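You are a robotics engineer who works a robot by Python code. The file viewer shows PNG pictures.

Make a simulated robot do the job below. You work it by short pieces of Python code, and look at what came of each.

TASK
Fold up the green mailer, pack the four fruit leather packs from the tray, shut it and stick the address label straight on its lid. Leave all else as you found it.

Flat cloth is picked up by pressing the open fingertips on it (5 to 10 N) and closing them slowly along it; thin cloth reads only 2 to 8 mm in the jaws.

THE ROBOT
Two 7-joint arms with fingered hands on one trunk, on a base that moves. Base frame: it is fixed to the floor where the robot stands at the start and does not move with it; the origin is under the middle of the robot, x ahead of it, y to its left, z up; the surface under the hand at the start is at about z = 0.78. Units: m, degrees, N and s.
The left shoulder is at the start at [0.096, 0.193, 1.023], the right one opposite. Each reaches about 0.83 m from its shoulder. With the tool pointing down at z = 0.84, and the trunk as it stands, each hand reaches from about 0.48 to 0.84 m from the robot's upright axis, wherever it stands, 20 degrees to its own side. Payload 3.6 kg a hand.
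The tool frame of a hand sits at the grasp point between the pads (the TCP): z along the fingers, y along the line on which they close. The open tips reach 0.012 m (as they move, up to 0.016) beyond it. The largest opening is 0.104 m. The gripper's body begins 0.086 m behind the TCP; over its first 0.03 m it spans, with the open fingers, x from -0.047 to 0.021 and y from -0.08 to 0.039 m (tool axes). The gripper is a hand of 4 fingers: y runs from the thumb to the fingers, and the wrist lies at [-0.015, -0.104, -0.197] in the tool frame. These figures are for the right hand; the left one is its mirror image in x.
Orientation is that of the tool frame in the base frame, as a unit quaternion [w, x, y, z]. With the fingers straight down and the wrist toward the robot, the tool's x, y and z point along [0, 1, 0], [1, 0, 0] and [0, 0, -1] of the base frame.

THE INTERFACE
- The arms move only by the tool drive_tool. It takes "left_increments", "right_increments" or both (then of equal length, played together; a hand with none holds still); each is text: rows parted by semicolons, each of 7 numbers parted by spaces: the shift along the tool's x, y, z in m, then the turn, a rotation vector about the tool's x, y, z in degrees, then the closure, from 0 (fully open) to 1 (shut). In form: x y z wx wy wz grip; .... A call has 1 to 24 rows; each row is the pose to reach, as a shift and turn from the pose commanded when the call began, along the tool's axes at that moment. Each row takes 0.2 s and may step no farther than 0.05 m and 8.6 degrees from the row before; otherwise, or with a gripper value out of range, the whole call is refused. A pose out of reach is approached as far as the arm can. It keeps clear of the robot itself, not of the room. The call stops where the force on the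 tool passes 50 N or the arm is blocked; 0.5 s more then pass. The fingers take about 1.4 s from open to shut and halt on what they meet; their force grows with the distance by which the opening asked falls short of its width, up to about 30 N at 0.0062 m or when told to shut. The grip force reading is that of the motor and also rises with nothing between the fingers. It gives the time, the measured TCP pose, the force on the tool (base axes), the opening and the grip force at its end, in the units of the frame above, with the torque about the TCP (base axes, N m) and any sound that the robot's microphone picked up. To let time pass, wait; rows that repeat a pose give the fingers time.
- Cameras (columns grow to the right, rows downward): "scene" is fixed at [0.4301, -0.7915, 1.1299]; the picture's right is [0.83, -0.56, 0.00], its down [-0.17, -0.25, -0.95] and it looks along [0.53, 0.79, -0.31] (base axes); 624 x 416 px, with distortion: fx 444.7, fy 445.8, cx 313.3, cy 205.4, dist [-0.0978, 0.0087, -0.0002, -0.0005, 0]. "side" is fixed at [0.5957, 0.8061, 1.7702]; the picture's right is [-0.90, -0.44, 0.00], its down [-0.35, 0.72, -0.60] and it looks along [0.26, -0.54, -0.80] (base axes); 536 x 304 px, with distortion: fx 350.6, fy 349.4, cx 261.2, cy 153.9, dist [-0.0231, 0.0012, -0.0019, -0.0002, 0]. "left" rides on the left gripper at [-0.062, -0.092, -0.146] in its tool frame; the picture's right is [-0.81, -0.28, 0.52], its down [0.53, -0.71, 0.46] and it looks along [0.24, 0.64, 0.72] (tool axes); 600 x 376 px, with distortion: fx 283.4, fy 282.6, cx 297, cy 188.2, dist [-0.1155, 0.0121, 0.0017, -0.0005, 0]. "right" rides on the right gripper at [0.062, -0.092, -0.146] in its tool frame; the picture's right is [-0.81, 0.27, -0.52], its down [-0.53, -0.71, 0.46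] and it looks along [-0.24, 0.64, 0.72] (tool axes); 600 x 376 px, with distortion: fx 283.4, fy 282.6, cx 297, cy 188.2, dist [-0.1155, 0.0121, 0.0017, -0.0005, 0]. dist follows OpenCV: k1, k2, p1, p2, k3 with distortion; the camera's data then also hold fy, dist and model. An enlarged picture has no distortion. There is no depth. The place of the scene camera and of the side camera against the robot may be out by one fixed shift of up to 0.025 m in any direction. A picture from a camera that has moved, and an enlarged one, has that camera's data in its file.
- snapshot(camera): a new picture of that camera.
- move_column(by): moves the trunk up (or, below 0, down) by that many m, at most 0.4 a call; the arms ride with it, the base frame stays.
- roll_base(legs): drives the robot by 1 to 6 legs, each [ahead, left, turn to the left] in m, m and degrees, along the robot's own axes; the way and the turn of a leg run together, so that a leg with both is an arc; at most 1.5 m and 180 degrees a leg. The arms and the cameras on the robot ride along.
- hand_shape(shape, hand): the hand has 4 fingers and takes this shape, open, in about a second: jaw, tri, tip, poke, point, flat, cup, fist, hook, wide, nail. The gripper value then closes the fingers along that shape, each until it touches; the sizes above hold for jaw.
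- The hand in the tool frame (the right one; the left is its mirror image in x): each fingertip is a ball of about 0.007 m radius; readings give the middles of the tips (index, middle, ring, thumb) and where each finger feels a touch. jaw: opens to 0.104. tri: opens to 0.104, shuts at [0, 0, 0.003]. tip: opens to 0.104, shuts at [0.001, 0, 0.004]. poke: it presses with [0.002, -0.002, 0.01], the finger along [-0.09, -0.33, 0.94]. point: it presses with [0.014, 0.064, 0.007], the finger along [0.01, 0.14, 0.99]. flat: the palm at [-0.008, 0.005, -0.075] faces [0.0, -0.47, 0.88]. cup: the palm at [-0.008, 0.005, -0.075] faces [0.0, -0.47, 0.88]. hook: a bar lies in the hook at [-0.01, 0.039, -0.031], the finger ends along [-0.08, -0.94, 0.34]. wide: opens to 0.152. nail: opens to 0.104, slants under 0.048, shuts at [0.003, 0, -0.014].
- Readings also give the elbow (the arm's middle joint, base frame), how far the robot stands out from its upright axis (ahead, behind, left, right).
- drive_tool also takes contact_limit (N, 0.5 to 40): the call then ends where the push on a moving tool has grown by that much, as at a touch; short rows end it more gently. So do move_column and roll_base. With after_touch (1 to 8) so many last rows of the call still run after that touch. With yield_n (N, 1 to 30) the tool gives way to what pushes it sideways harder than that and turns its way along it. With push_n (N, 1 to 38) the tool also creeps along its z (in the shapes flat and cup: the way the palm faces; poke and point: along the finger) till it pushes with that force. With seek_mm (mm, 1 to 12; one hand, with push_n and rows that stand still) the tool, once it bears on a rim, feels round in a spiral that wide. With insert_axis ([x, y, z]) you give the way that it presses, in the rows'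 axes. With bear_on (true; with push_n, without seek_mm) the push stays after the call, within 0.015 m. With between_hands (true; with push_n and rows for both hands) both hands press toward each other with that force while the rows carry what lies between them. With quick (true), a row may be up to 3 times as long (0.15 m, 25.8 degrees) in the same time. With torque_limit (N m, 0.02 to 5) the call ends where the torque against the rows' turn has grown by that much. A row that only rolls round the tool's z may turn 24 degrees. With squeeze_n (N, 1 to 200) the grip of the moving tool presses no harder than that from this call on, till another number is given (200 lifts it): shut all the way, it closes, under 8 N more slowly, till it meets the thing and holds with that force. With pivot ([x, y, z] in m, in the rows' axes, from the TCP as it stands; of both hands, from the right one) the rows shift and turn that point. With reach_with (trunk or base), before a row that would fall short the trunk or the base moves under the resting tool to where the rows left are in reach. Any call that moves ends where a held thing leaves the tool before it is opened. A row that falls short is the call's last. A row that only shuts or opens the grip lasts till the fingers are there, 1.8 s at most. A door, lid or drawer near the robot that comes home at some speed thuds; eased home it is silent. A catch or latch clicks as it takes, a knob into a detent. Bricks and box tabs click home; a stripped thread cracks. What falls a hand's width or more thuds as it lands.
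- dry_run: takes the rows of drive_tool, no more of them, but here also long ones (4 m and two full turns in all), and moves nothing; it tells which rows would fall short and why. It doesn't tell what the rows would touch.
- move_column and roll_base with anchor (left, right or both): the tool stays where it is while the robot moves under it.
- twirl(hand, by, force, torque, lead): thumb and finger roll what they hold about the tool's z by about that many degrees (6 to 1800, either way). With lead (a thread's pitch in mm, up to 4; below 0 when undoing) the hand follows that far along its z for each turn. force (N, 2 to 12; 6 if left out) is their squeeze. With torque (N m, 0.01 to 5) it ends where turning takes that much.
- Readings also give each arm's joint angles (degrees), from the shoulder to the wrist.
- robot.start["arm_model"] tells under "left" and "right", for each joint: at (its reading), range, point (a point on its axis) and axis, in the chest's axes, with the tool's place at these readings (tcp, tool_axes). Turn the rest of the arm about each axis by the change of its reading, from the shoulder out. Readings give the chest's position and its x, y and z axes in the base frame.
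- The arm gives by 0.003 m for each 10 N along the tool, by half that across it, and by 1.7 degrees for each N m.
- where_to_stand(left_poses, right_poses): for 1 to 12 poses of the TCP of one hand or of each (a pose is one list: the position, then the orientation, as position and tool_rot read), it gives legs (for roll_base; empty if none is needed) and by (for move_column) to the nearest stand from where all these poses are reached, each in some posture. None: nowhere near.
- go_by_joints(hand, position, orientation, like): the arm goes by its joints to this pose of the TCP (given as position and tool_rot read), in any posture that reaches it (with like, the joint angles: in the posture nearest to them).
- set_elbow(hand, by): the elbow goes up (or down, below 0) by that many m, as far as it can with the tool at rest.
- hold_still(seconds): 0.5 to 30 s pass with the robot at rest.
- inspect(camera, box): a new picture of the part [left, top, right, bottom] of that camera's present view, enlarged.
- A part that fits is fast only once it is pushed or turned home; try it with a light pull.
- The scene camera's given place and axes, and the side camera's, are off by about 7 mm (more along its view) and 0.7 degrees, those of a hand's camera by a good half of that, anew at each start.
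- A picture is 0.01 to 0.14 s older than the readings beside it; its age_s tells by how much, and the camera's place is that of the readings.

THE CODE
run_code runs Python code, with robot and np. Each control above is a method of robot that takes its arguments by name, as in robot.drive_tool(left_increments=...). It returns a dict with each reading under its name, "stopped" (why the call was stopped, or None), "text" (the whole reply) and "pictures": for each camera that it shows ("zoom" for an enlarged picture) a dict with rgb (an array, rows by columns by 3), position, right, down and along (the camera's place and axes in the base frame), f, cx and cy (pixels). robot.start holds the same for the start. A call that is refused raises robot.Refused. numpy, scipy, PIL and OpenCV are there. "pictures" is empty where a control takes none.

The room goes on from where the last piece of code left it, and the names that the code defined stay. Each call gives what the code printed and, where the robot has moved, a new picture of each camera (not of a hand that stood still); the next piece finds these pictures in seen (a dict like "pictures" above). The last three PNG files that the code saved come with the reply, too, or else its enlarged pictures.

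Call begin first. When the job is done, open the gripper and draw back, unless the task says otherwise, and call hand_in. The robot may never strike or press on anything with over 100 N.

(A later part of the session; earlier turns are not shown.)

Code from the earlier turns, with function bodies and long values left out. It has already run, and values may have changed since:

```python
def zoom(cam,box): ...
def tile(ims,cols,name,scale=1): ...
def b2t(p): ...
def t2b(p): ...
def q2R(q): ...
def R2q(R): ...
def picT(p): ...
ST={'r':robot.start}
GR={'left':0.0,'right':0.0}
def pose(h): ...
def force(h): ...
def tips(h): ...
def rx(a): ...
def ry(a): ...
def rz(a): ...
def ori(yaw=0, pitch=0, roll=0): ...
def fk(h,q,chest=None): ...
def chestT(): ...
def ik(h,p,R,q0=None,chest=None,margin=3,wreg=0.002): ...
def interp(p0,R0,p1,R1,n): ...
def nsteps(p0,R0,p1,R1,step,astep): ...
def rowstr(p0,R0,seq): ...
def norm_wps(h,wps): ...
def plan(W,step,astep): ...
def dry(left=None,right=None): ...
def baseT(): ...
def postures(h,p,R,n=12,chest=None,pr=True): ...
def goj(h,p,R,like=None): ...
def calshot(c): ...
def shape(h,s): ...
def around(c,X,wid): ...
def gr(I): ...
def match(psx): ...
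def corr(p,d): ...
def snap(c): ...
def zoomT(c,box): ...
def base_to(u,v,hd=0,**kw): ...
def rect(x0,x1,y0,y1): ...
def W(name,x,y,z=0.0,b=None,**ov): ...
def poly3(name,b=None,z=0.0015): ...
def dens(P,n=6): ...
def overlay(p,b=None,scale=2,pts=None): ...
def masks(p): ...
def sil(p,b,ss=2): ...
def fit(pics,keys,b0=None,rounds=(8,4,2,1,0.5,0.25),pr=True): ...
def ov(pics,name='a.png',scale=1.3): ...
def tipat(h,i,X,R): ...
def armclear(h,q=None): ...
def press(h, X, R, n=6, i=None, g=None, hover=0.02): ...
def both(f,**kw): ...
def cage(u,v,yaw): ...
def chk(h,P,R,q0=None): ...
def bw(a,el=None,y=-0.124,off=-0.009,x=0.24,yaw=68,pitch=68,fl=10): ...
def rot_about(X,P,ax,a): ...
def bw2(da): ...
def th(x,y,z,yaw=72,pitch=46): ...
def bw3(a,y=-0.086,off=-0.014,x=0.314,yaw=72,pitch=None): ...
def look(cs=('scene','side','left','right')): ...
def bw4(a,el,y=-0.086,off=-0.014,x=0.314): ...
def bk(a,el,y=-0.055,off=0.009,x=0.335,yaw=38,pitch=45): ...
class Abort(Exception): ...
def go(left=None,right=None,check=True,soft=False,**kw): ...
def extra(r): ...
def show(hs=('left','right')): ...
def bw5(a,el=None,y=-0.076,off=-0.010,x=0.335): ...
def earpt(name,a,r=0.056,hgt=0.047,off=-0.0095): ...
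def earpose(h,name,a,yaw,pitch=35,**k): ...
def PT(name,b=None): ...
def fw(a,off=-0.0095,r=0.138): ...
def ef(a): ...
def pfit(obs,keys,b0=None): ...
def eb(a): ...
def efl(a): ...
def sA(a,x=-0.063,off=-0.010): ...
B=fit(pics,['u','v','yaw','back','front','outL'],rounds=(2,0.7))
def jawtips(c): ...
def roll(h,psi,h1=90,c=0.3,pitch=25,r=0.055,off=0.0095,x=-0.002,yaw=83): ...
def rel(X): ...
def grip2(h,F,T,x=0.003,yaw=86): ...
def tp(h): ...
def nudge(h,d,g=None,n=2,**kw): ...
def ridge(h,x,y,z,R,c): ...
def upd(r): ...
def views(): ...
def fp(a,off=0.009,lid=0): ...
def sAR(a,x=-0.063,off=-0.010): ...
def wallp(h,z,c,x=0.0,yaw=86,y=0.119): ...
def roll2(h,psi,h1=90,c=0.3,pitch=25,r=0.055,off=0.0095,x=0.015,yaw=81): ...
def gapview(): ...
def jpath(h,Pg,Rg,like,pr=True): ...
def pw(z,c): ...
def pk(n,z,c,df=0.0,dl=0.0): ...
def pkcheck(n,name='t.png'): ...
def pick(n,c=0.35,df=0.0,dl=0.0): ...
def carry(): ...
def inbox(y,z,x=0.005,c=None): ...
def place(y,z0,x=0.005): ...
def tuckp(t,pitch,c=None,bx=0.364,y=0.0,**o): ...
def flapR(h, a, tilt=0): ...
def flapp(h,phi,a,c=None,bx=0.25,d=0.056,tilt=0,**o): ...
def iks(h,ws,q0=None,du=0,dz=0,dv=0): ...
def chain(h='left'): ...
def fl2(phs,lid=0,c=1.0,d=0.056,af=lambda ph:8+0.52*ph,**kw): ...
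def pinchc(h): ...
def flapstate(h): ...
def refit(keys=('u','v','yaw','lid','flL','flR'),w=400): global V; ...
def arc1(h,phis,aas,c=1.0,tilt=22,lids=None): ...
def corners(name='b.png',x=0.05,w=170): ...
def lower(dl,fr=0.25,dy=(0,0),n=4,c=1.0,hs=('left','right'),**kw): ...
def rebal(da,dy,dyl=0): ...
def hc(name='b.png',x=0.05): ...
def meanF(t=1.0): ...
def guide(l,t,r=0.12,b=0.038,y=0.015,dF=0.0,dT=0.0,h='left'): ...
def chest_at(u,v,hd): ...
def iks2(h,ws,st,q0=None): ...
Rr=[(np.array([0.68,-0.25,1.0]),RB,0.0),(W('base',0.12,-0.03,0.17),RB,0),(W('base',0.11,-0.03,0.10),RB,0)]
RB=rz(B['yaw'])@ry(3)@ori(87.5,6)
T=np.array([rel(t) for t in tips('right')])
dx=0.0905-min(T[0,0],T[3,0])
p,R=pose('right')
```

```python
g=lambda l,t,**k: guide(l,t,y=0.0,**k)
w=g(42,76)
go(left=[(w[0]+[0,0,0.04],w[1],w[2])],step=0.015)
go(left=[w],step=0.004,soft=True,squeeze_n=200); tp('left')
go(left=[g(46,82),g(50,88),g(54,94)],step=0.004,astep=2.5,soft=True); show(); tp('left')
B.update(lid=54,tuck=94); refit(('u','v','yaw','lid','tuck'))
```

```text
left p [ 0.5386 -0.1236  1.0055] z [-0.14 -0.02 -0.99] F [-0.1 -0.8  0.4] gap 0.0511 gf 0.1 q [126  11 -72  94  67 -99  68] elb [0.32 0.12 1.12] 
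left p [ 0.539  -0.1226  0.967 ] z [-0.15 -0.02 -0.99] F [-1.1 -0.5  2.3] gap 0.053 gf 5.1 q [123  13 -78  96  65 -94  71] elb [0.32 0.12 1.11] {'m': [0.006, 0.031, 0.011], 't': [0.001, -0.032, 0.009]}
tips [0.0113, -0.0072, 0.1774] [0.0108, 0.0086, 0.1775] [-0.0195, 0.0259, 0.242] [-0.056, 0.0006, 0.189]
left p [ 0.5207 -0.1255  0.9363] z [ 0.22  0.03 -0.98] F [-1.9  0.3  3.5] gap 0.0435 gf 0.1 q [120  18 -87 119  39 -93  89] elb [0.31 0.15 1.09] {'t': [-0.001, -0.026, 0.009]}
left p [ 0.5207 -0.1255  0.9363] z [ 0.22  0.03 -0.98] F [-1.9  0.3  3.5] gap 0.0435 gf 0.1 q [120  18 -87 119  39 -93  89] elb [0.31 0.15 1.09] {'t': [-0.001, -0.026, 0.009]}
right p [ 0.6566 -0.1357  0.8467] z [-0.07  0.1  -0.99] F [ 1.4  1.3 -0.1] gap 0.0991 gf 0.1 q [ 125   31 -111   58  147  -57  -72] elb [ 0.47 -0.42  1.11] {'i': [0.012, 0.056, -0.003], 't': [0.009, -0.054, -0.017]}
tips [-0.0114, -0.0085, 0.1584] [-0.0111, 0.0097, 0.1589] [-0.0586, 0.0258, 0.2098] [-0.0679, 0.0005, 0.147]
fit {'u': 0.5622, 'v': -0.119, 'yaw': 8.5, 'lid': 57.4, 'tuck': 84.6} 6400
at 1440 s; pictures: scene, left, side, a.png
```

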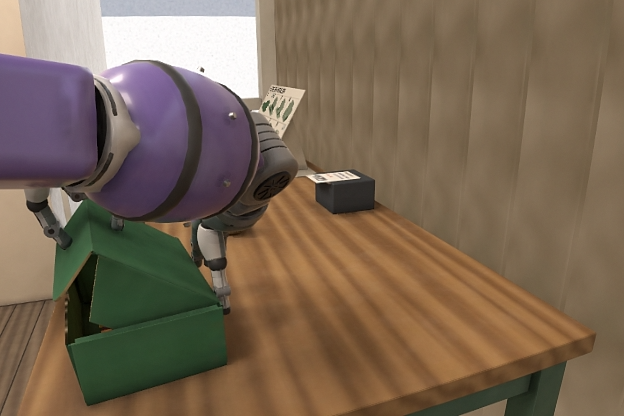

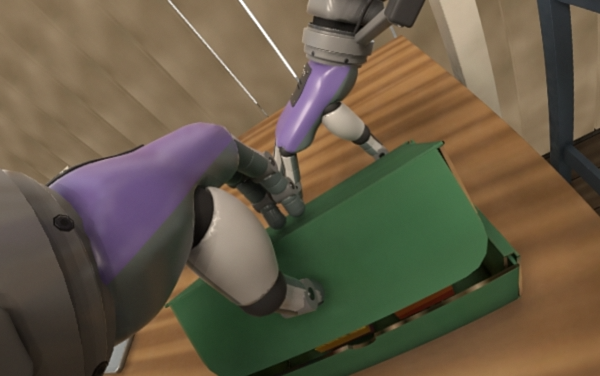

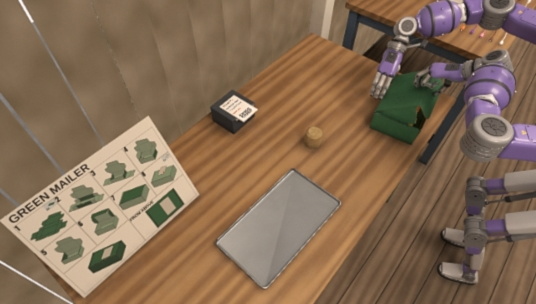

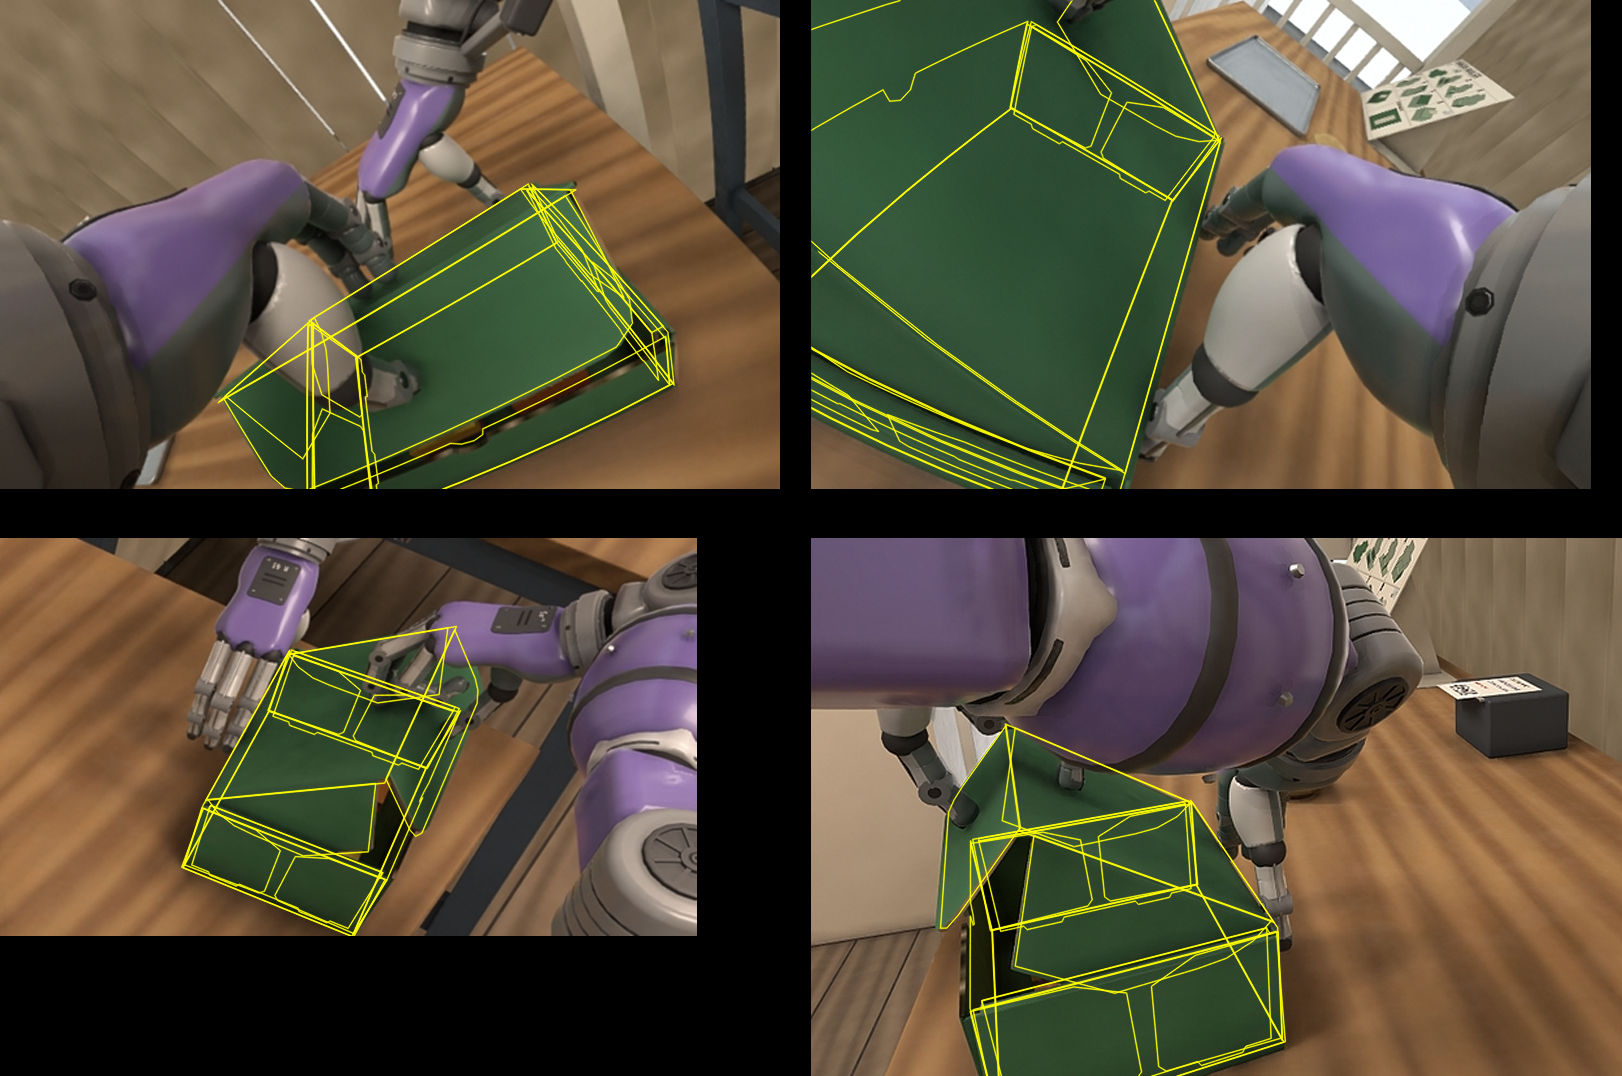

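```python
def onpanel(n,X):
    R,t=PT(n); return R.T@(np.array(X)-t)
Tl=onpanel('tuck',tips('left')[3]); Fl=onpanel('lid',(tips('left')[0]+tips('left')[1])/2); print(np.round(Tl,4),np.round(Fl,4))
def thumbto(l,t,pitch,c=None):
    R=rz(B['yaw'])@ori(0,pitch); return (tipat('left',3,W('tuck',*Tl,lid=l,tuck=t),R),R,c)
ws=[thumbto(57.5,91,17),thumbto(58,97,21),thumbto(59,101,24)]
for w,l in zip(ws,(57.5,58,59)):
    F=w[0]+w[1]@np.array(ST['r']['left_fingertips'][0]); R,t=PT('lid',dict(B,lid=l)); print(np.round(rel(w[0]),4),np.round(R.T@(F-t),4))
go(left=ws,step=0.002,astep=1.5,soft=True); show(); tp('left')
B.update(lid=59,tuck=100); refit(('u','v','yaw','lid','tuck'))
def fz(name='b.png'):
    z=[around('scene',W('base',-0.07,-0.04,0.095),170),around('side',W('base',-0.07,0.06,0.09),70)]; tile(z,2,name,1.2); return z
fz();
```

```text
[ 0.3389 -0.0005 -0.0067] [ 0.2788 -0.0001 -0.0106]
[-0.0407 -0.0005  0.1548] [ 0.2785 -0.0095 -0.0121]
[-0.0397 -0.0005  0.1531] [ 0.278  -0.0095 -0.0136]
[-0.0397 -0.0005  0.1505] [ 0.2774 -0.0095 -0.0146]
left p [ 0.5214 -0.127   0.931 ] z [ 0.4   0.06 -0.91] F [-4.9  0.6  3.6] gap 0.0445 gf 0.1 q [118  18 -93 124  23 -96  94] elb [0.31 0.15 1.07] {'t': [-0.0, -0.027, 0.007]}
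left p [ 0.5214 -0.127   0.931 ] z [ 0.4   0.06 -0.91] F [-4.9  0.6  3.6] gap 0.0445 gf 0.1 q [118  18 -93 124  23 -96  94] elb [0.31 0.15 1.07] {'t': [-0.0, -0.027, 0.007]}
right p [ 0.6566 -0.1356  0.8466] z [-0.07  0.1  -0.99] F [2.2 0.  0.8] gap 0.092 gf 0.0 q [ 125   31 -111   57  147  -57  -72] elb [ 0.47 -0.42  1.11] {'i': [0.012, 0.056, -0.001], 't': [0.009, -0.056, -0.017]}
tips [-0.0122, -0.011, 0.1592] [-0.0127, 0.0076, 0.159] [-0.0698, 0.0229, 0.1979] [-0.0669, -0.0018, 0.1363]
fit {'u': 0.5622, 'v': -0.119, 'yaw': 8.2, 'lid': 58.6, 'tuck': 101.5} 9313
at 1445 s; pictures: scene, right, left, side, a.png, b.png
```

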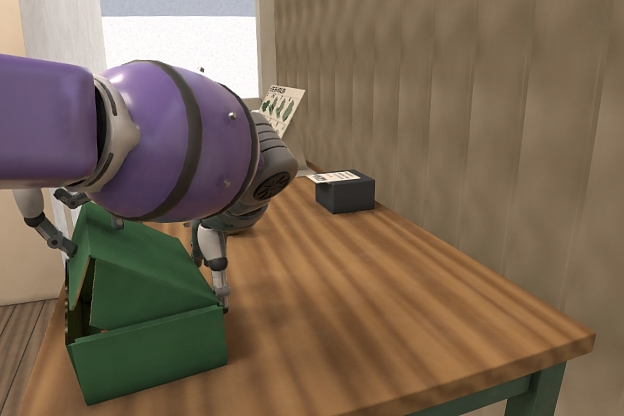

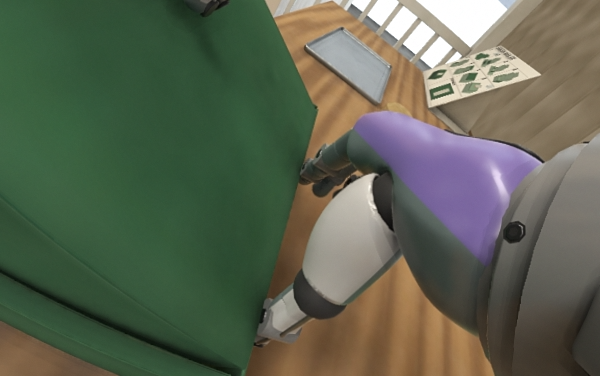

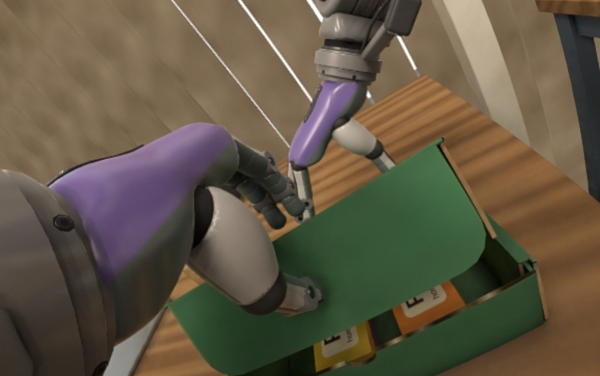

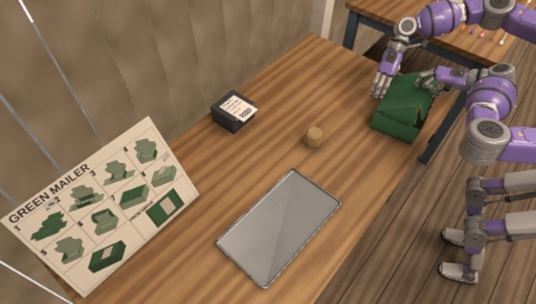

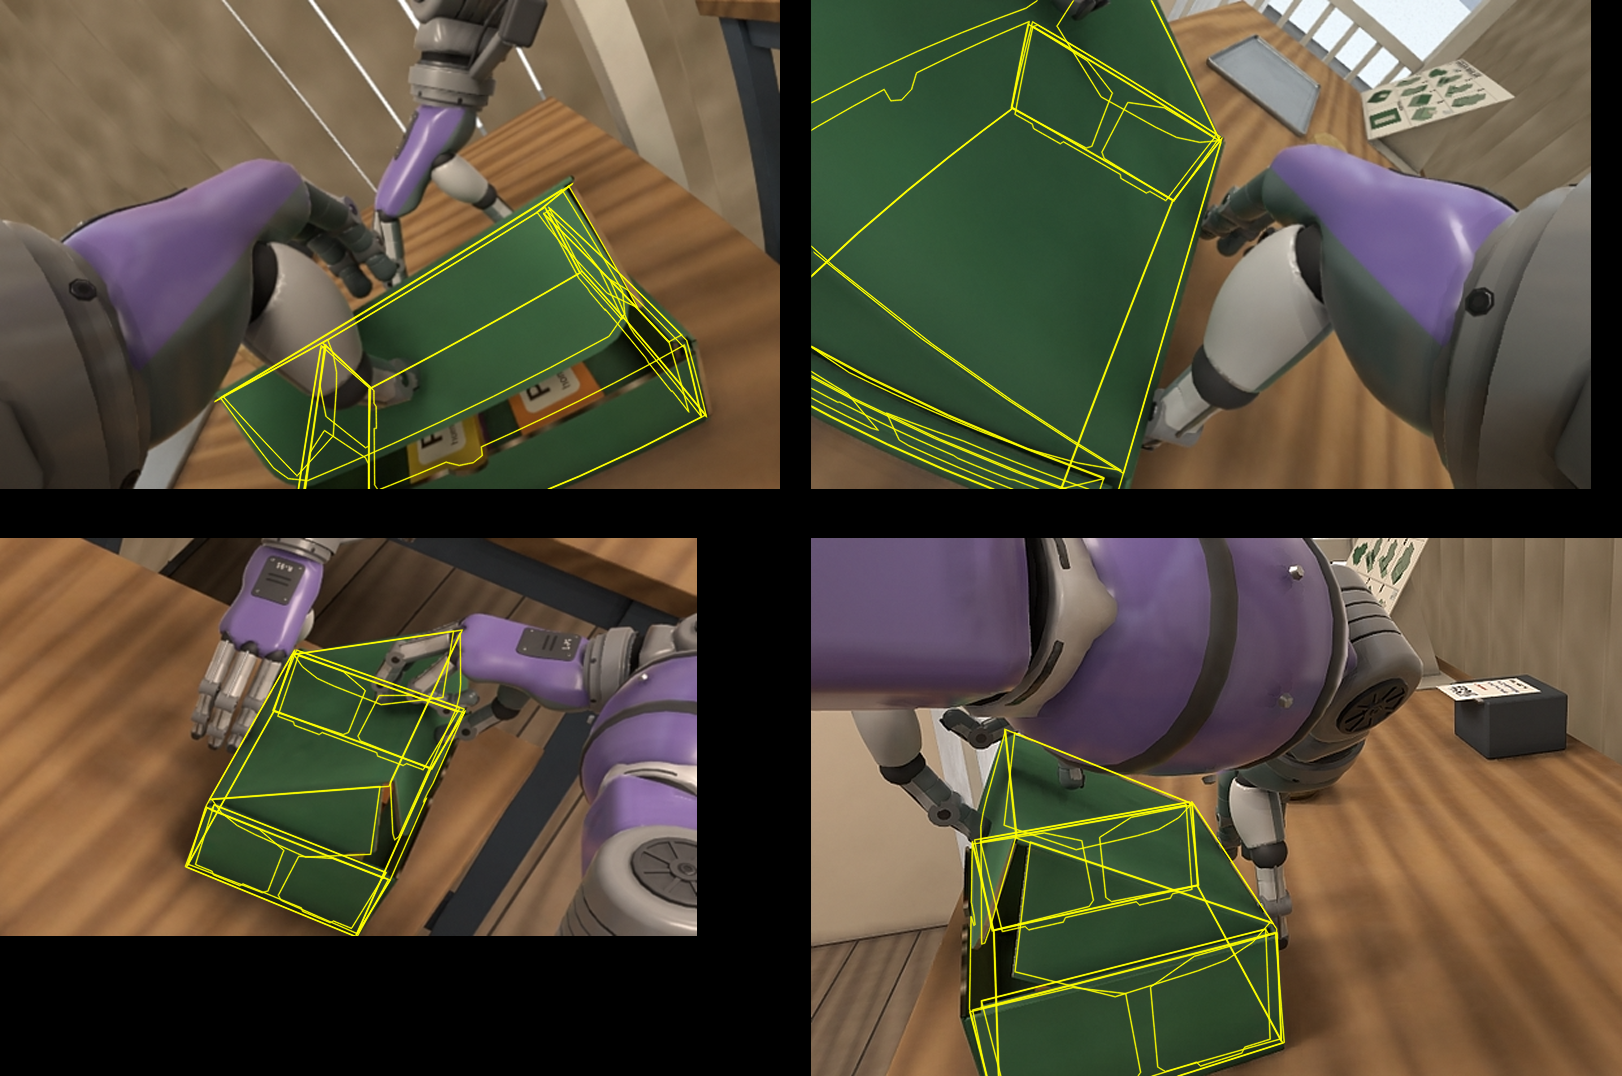

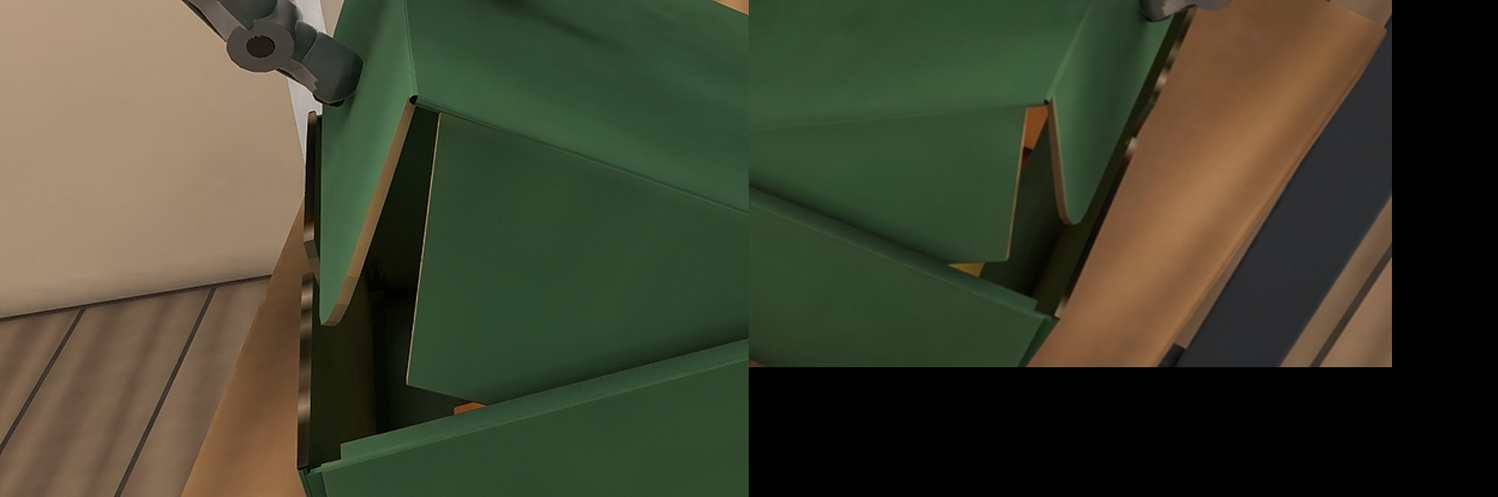

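```python
Tl=onpanel('tuck',tips('left')[3]); t0=B['tuck']; l0=B['lid']; print(np.round(Tl,4))
go(left=[thumbto(l0+3,t0,25),thumbto(l0+6,t0,26),thumbto(l0+8.5,t0,27)],step=0.002,astep=1.5,soft=True); show(); tp('left'); B['lid']=l0+8.5
fz();
```

```text
[ 0.3402 -0.0022 -0.0081]
left p [ 0.5162 -0.1282  0.9103] z [ 0.45  0.06 -0.89] F [-4.   0.6  3.5] gap 0.0447 gf 0.1 q [116  18 -97 126  16 -96  98] elb [0.31 0.15 1.06] {'t': [-0.0, -0.026, 0.007]}
left p [ 0.5162 -0.1282  0.9103] z [ 0.45  0.06 -0.89] F [-4.   0.6  3.5] gap 0.0447 gf 0.1 q [116  18 -97 126  16 -96  98] elb [0.31 0.15 1.06] {'t': [-0.0, -0.026, 0.007]}
right p [ 0.6568 -0.1353  0.8465] z [-0.07  0.1  -0.99] F [ 3.6  1.3 -0.5] gap 0.0893 gf 0.1 q [ 124   31 -111   57  147  -57  -72] elb [ 0.47 -0.42  1.1 ] {'i': [0.012, 0.048, -0.003], 't': [0.009, -0.058, -0.017]}
tips [-0.0179, -0.0115, 0.14] [-0.0185, 0.0071, 0.1396] [-0.0774, 0.0225, 0.1756] [-0.0731, -0.0024, 0.113]
at 1451 s; pictures: scene, right, left, side, b.png
```

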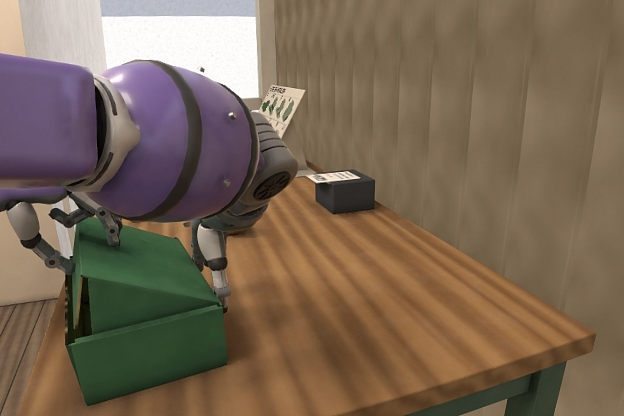

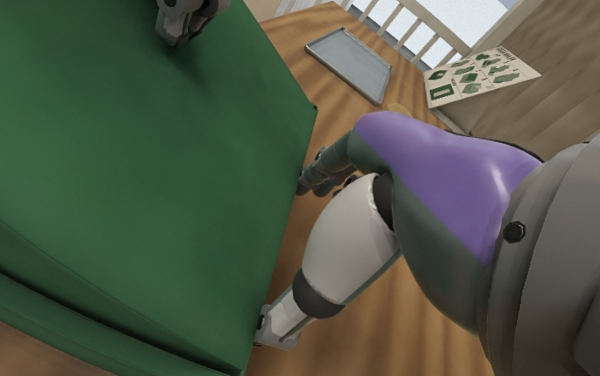

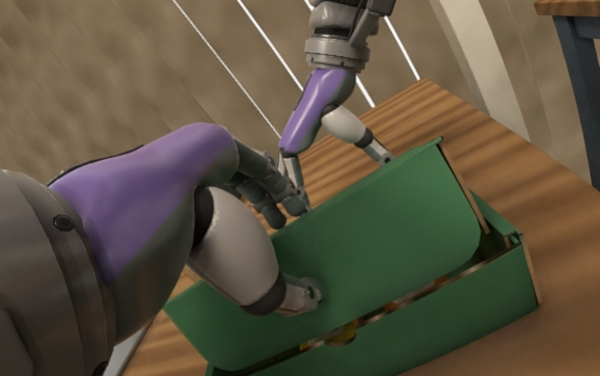

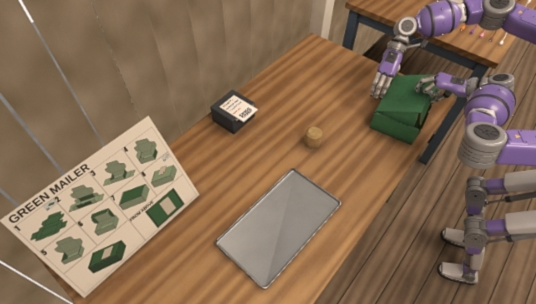

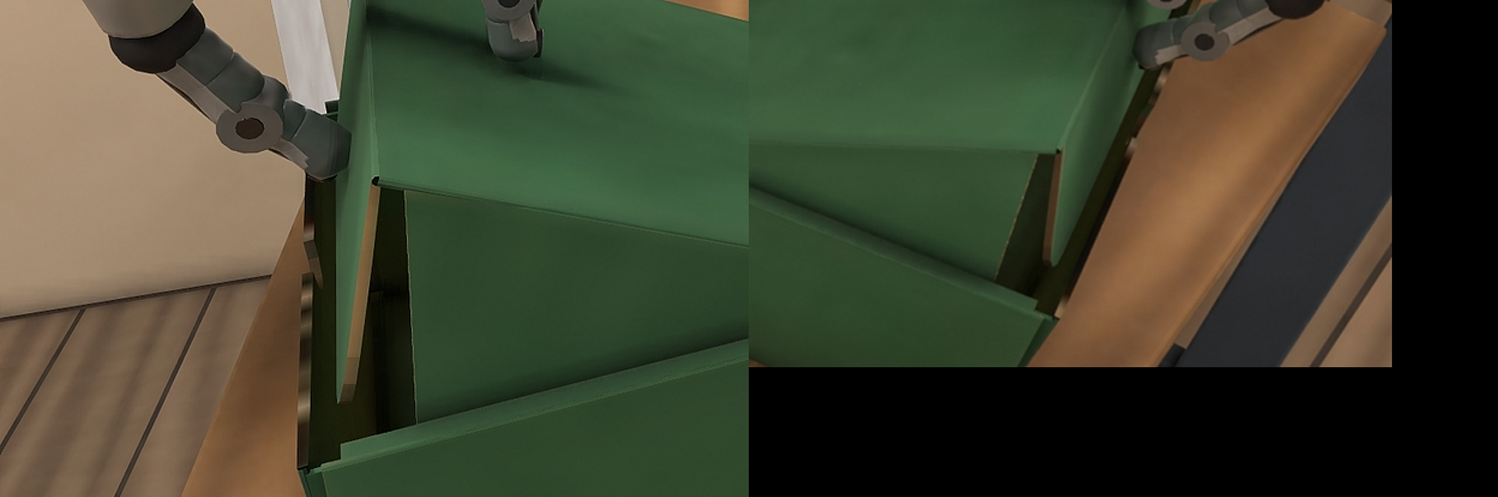

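```python
go(left=[thumbto(l0+11,t0-3,26),thumbto(l0+14,t0-5,25),thumbto(l0+17,t0-7,24)],step=0.002,astep=1.5,soft=True); show(); tp('left'); B['lid']=l0+17; B['tuck']=98
fz();
```

```text
left p [ 0.5091 -0.1286  0.8871] z [ 0.41  0.06 -0.91] F [-1.3  1.4  2.6] gap 0.0445 gf 0.0 q [113  18 -98 125  15 -95  97] elb [0.3  0.15 1.05] {'m': [0.006, 0.028, 0.012], 't': [0.0, -0.025, 0.007]}
left p [ 0.5091 -0.1286  0.8871] z [ 0.41  0.06 -0.91] F [-1.3  1.4  2.6] gap 0.0445 gf 0.0 q [113  18 -98 125  15 -95  97] elb [0.3  0.15 1.05] {'m': [0.006, 0.028, 0.012], 't': [0.0, -0.025, 0.007]}
right p [ 0.6567 -0.1352  0.8465] z [-0.07  0.1  -0.99] F [2.8 0.7 0.1] gap 0.0903 gf 0.0 q [ 124   31 -111   57  147  -57  -72] elb [ 0.47 -0.42  1.1 ] {'i': [0.011, 0.047, -0.003], 't': [0.009, -0.058, -0.017]}
tips [-0.0254, -0.0116, 0.1157] [-0.0249, 0.0063, 0.1158] [-0.0825, 0.0232, 0.1537] [-0.0804, -0.0014, 0.091]
at 1457 s; pictures: scene, left, side, b.png
```

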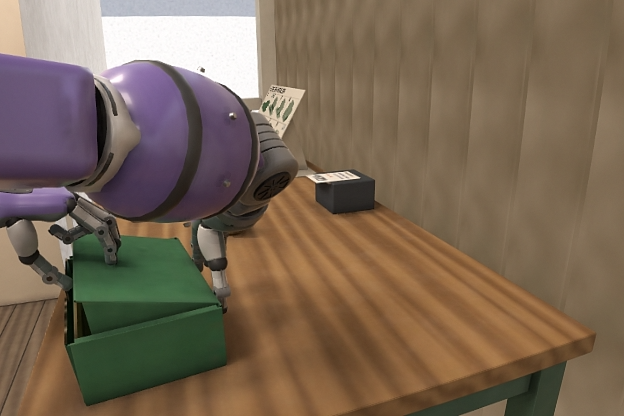

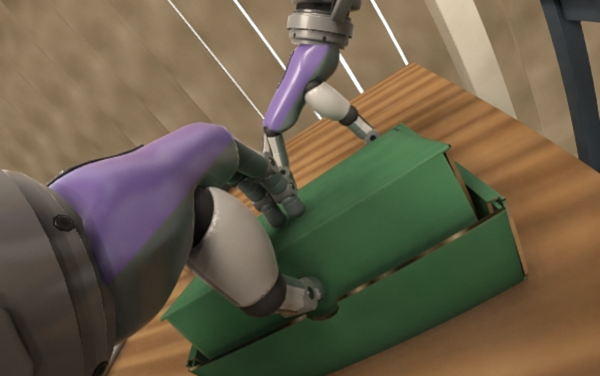

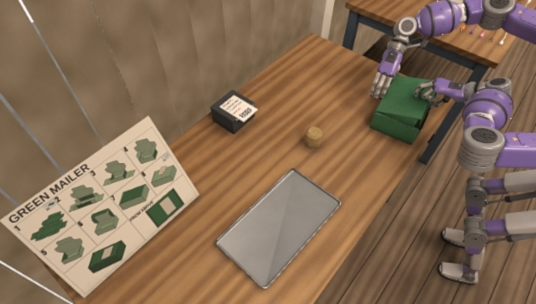

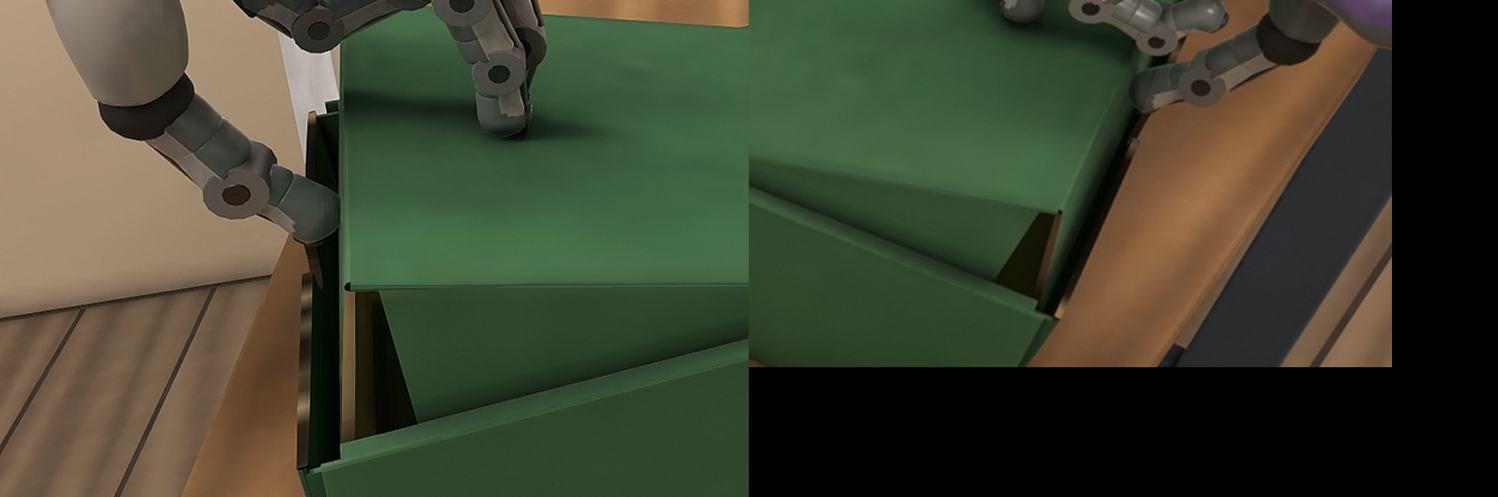

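```python
Fm=(tips('left')[0]+tips('left')[1])/2; Fl=onpanel('lid',Fm); print(np.round(Fl,4))
def fingto(X,pitch,c):
    R=rz(B['yaw'])@ori(0,pitch); return (np.array(X)-R@jawtips(c)[0],R,c)
c0=GR['left']; print(c0)
go(left=[fingto(Fm,20,c0-0.06),fingto(Fm,16,c0-0.13),fingto(Fm,12,c0-0.2),fingto(Fm,9,0.3),fingto(Fm,9,0.3)],step=0.003,astep=2,soft=True); tp('left')
go(left=[fingto(W('lid',*Fl,lid=l),9,0.3) for l in (80,84,88)],step=0.002,contact_limit=12,soft=True); show(); tp('left'); B['lid']=88; B['tuck']=90
fz();
```

```text
[ 0.2679 -0.0026 -0.004 ]
0.5683168572935741
left p [ 0.4962 -0.1322  0.893 ] z [ 0.15  0.02 -0.99] F [-0.3 -0.6 -0.5] gap 0.071 gf 0.1 q [115  18 -89 121  37 -94  91] elb [0.31 0.15 1.06] 
tips [-0.0246, -0.013, 0.1154] [-0.023, 0.0052, 0.1153] [-0.0821, 0.0213, 0.1655] [-0.1107, -0.0044, 0.1031]
left p [ 0.4871 -0.1313  0.8706] z [ 0.15  0.03 -0.99] F [-0.   0.5  2.6] gap 0.0706 gf 0.1 q [113  18 -92 122  34 -93  93] elb [0.31 0.15 1.05] {'m': [0.011, 0.043, 0.012]}
left p [ 0.4871 -0.1313  0.8706] z [ 0.15  0.03 -0.99] F [-0.   0.5  2.6] gap 0.0706 gf 0.1 q [113  18 -92 122  34 -93  93] elb [0.31 0.15 1.05] {'m': [0.011, 0.043, 0.012]}
right p [ 0.6566 -0.1356  0.8464] z [-0.07  0.1  -0.99] F [ 1.  -0.3 -0.4] gap 0.0927 gf 0.1 q [ 124   31 -111   57  147  -57  -72] elb [ 0.47 -0.42  1.1 ] {'t': [0.01, -0.056, -0.017]}
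tips [-0.0312, -0.0104, 0.0935] [-0.0338, 0.0077, 0.0924] [-0.0909, 0.0234, 0.1432] [-0.1196, -0.002, 0.0808]
at 1465 s; pictures: scene, right, left, side, b.png
```

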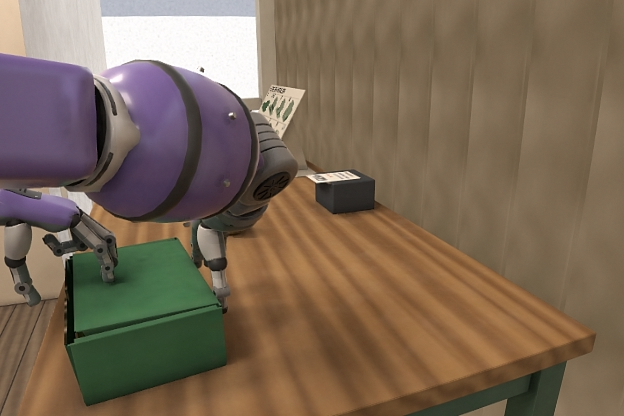

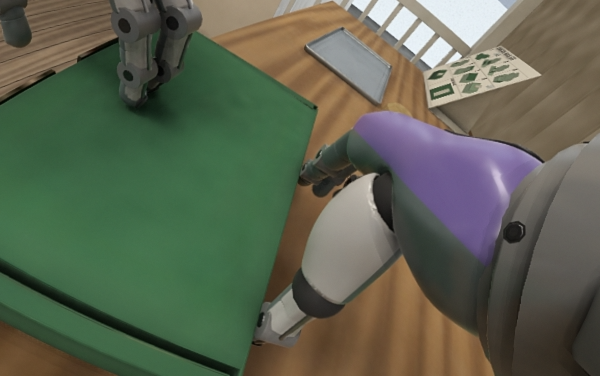

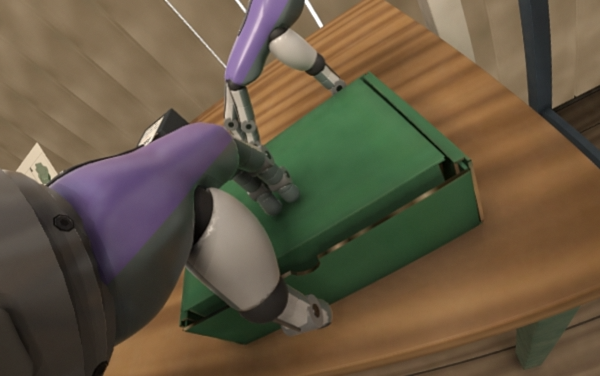

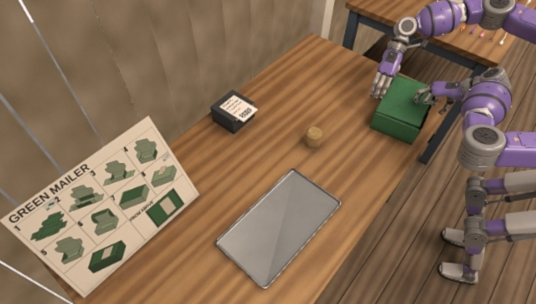

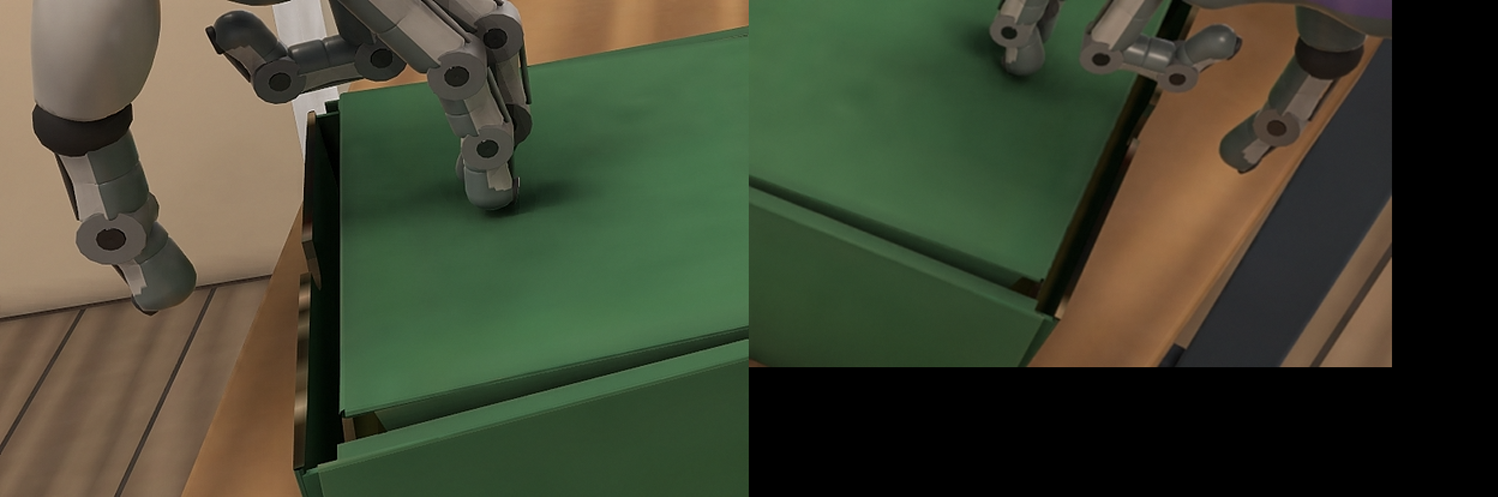

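```python
p,R=pose('left')
for k in range(3):
    p,R=pose('left'); r=go(left=[(p+[0,0,-0.0028],R)],step=0.001,contact_limit=6,soft=True); tp('left')
    if r['stopped']: break
z1=fz()
p,R=pose('left'); go(left=[(p+[0,0,0.025],R)],step=0.003,soft=True)
upd(robot.hold_still(seconds=3)); z2=fz(); tile(z1+z2,2,'b.png',1.2)
```

```text
left p [ 0.4878 -0.1316  0.8685] z [ 0.15  0.03 -0.99] F [ 0.2 -0.8  1.7] gap 0.0718 gf 0.2 q [113  18 -93 122  34 -93  93] elb [0.31 0.15 1.05] {'m': [0.01, 0.045, 0.012]}
tips [-0.0305, -0.0109, 0.0914] [-0.0305, 0.0071, 0.0907] [-0.0902, 0.0229, 0.1411] [-0.1189, -0.0024, 0.0787]
left p [ 0.4869 -0.1323  0.8659] z [ 0.15  0.03 -0.99] F [0.6 0.7 2.2] gap 0.0715 gf 0.0 q [113  18 -93 122  33 -93  93] elb [0.3  0.15 1.05] {'m': [0.01, 0.044, 0.011]}
tips [-0.0316, -0.0114, 0.0888] [-0.0328, 0.0065, 0.0885] [-0.0913, 0.0224, 0.1385] [-0.12, -0.0029, 0.0761]
left p [ 0.4876 -0.1302  0.8622] z [ 0.15  0.03 -0.99] F [0.4 2.  2.9] gap 0.0709 gf 0.0 q [112  18 -93 122  33 -93  93] elb [0.3  0.15 1.05] {'m': [0.01, 0.044, 0.012]}
tips [-0.0305, -0.0095, 0.0852] [-0.032, 0.0089, 0.084] [-0.0903, 0.0243, 0.1349] [-0.1189, -0.001, 0.0723]
left p [ 0.488  -0.1306  0.8861] z [ 0.15  0.02 -0.99] F [ 0.   0.3 -0.3] gap 0.0714 gf 0.1 q [115  18 -91 123  37 -94  92] elb [0.31 0.15 1.06]
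at 1478 s; pictures: scene, right, left, side, b.png
```

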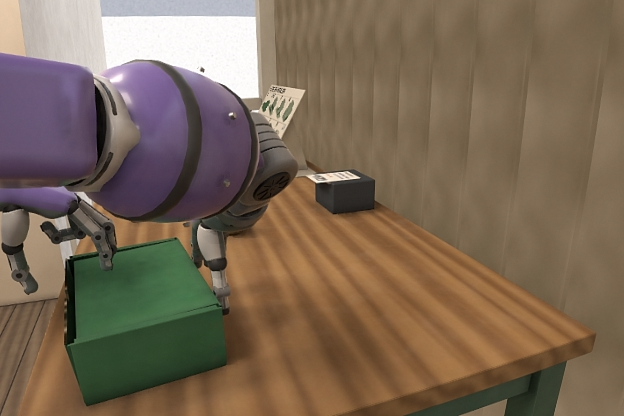

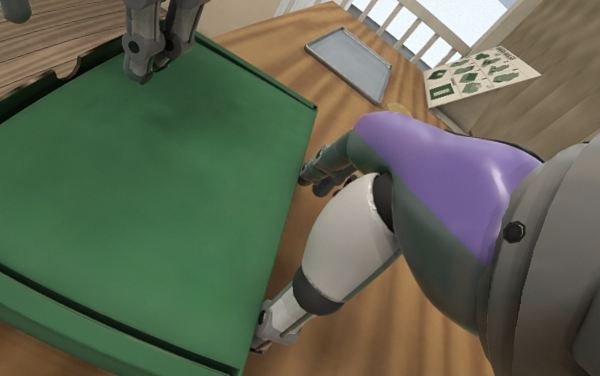

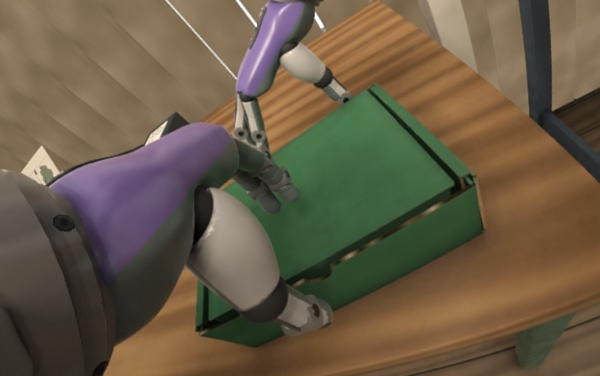

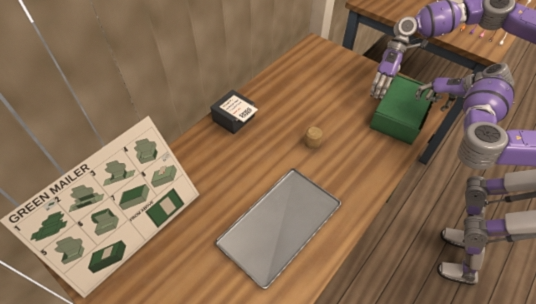

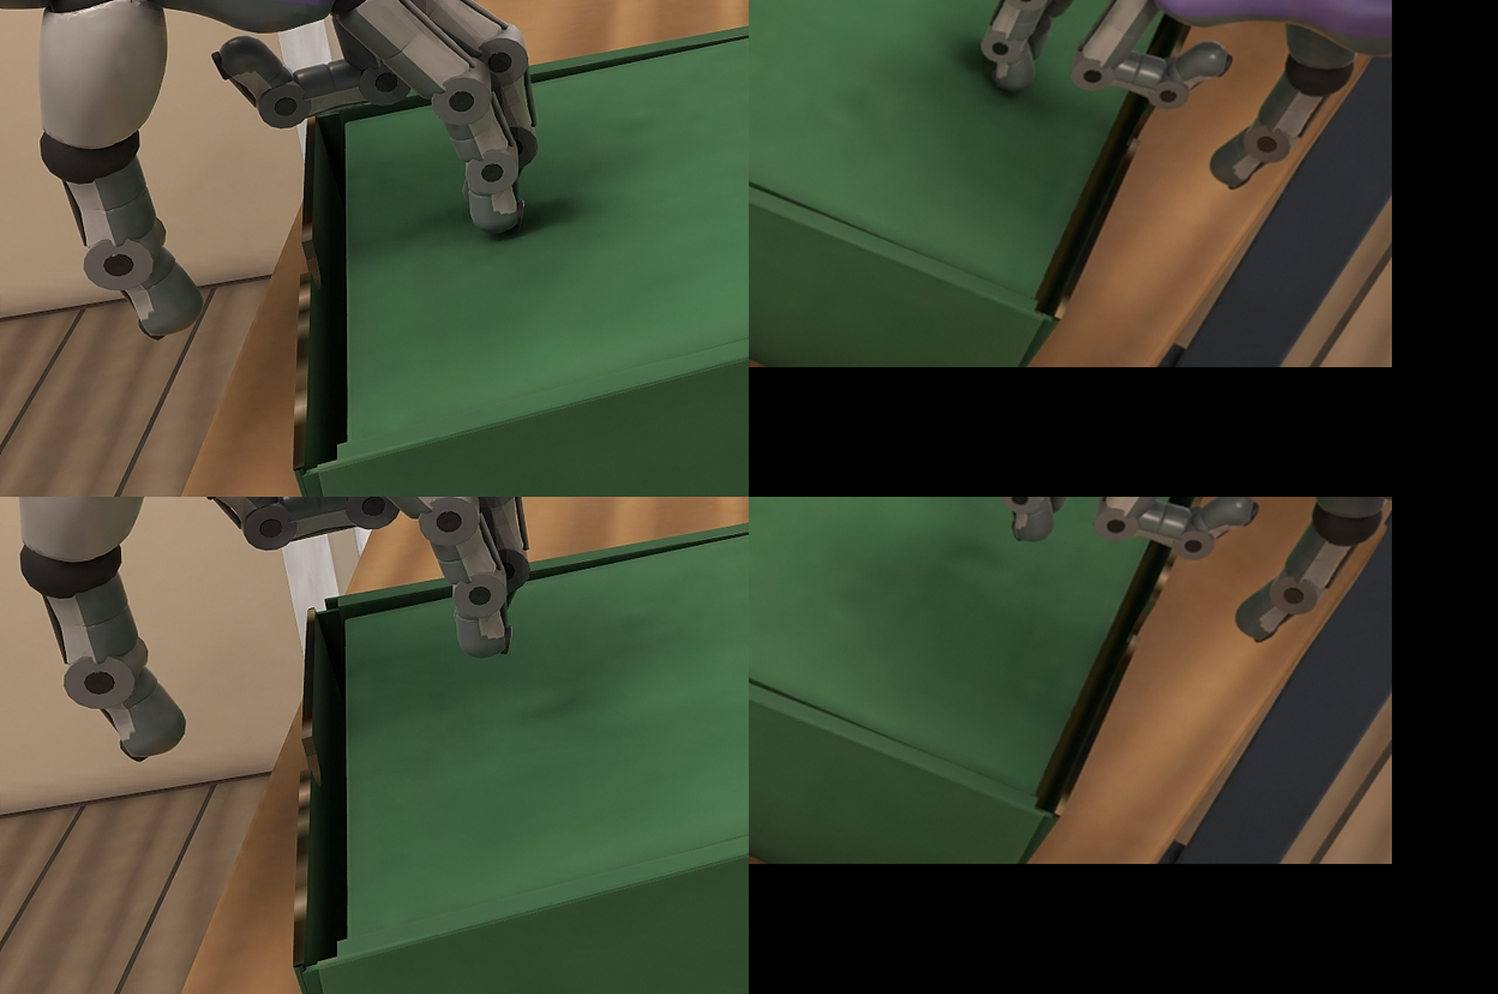

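```python
p,R=pose('right'); Rb=rz(B['yaw'])
go(right=[(p+Rb@[0.015,0,0.0],R),(p+Rb@[0.015,-0.02,0.10],R)],step=0.01,soft=True)
upd(robot.set_elbow(hand='right',by=-0.08))
pl,Rl=pose('left')
go(left=[(pl+[0,0.0,0.05],Rl),(np.array([0.53,0.07,1.0]),ori(-15,25),0.5)],right=[(np.array([0.64,-0.27,1.0]),ori(70,10),0.3),(np.array([0.55,-0.36,1.0]),ori(35,20),0.5)],step=0.02,astep=5,soft=True)
B.update(lid=93.5,tuck=86,flL=89,flR=89)
refit(('u','v','yaw'))
```

```text
right p [ 0.6751 -0.1539  0.9471] z [-0.06  0.09 -0.99] F [ 0.1  0.2 -0.3] gap 0.0973 gf 0.1 q [ 130   33 -102   54  139  -70  -65] elb [ 0.47 -0.43  1.13] 
left p [0.5294 0.0688 1.0002] z [ 0.41 -0.12 -0.9 ] F [ 0.8 -0.1 -0.2] gap 0.051 gf 0.0 q [120  62 -81 120  59 -42  39] elb [0.12 0.29 1.1 ] 
right p [ 0.5506 -0.3602  1.    ] z [ 0.28  0.2  -0.94] F [0.3 0.1 0. ] gap 0.052 gf 0.0 q [ 83 104 -46 135  74 -35  32] elb [ 0.23 -0.68  1.15] 
fit {'u': 0.5615, 'v': -0.1227, 'yaw': 8.1} 5666
at 1489 s; pictures: scene, right, left, side, a.png
```

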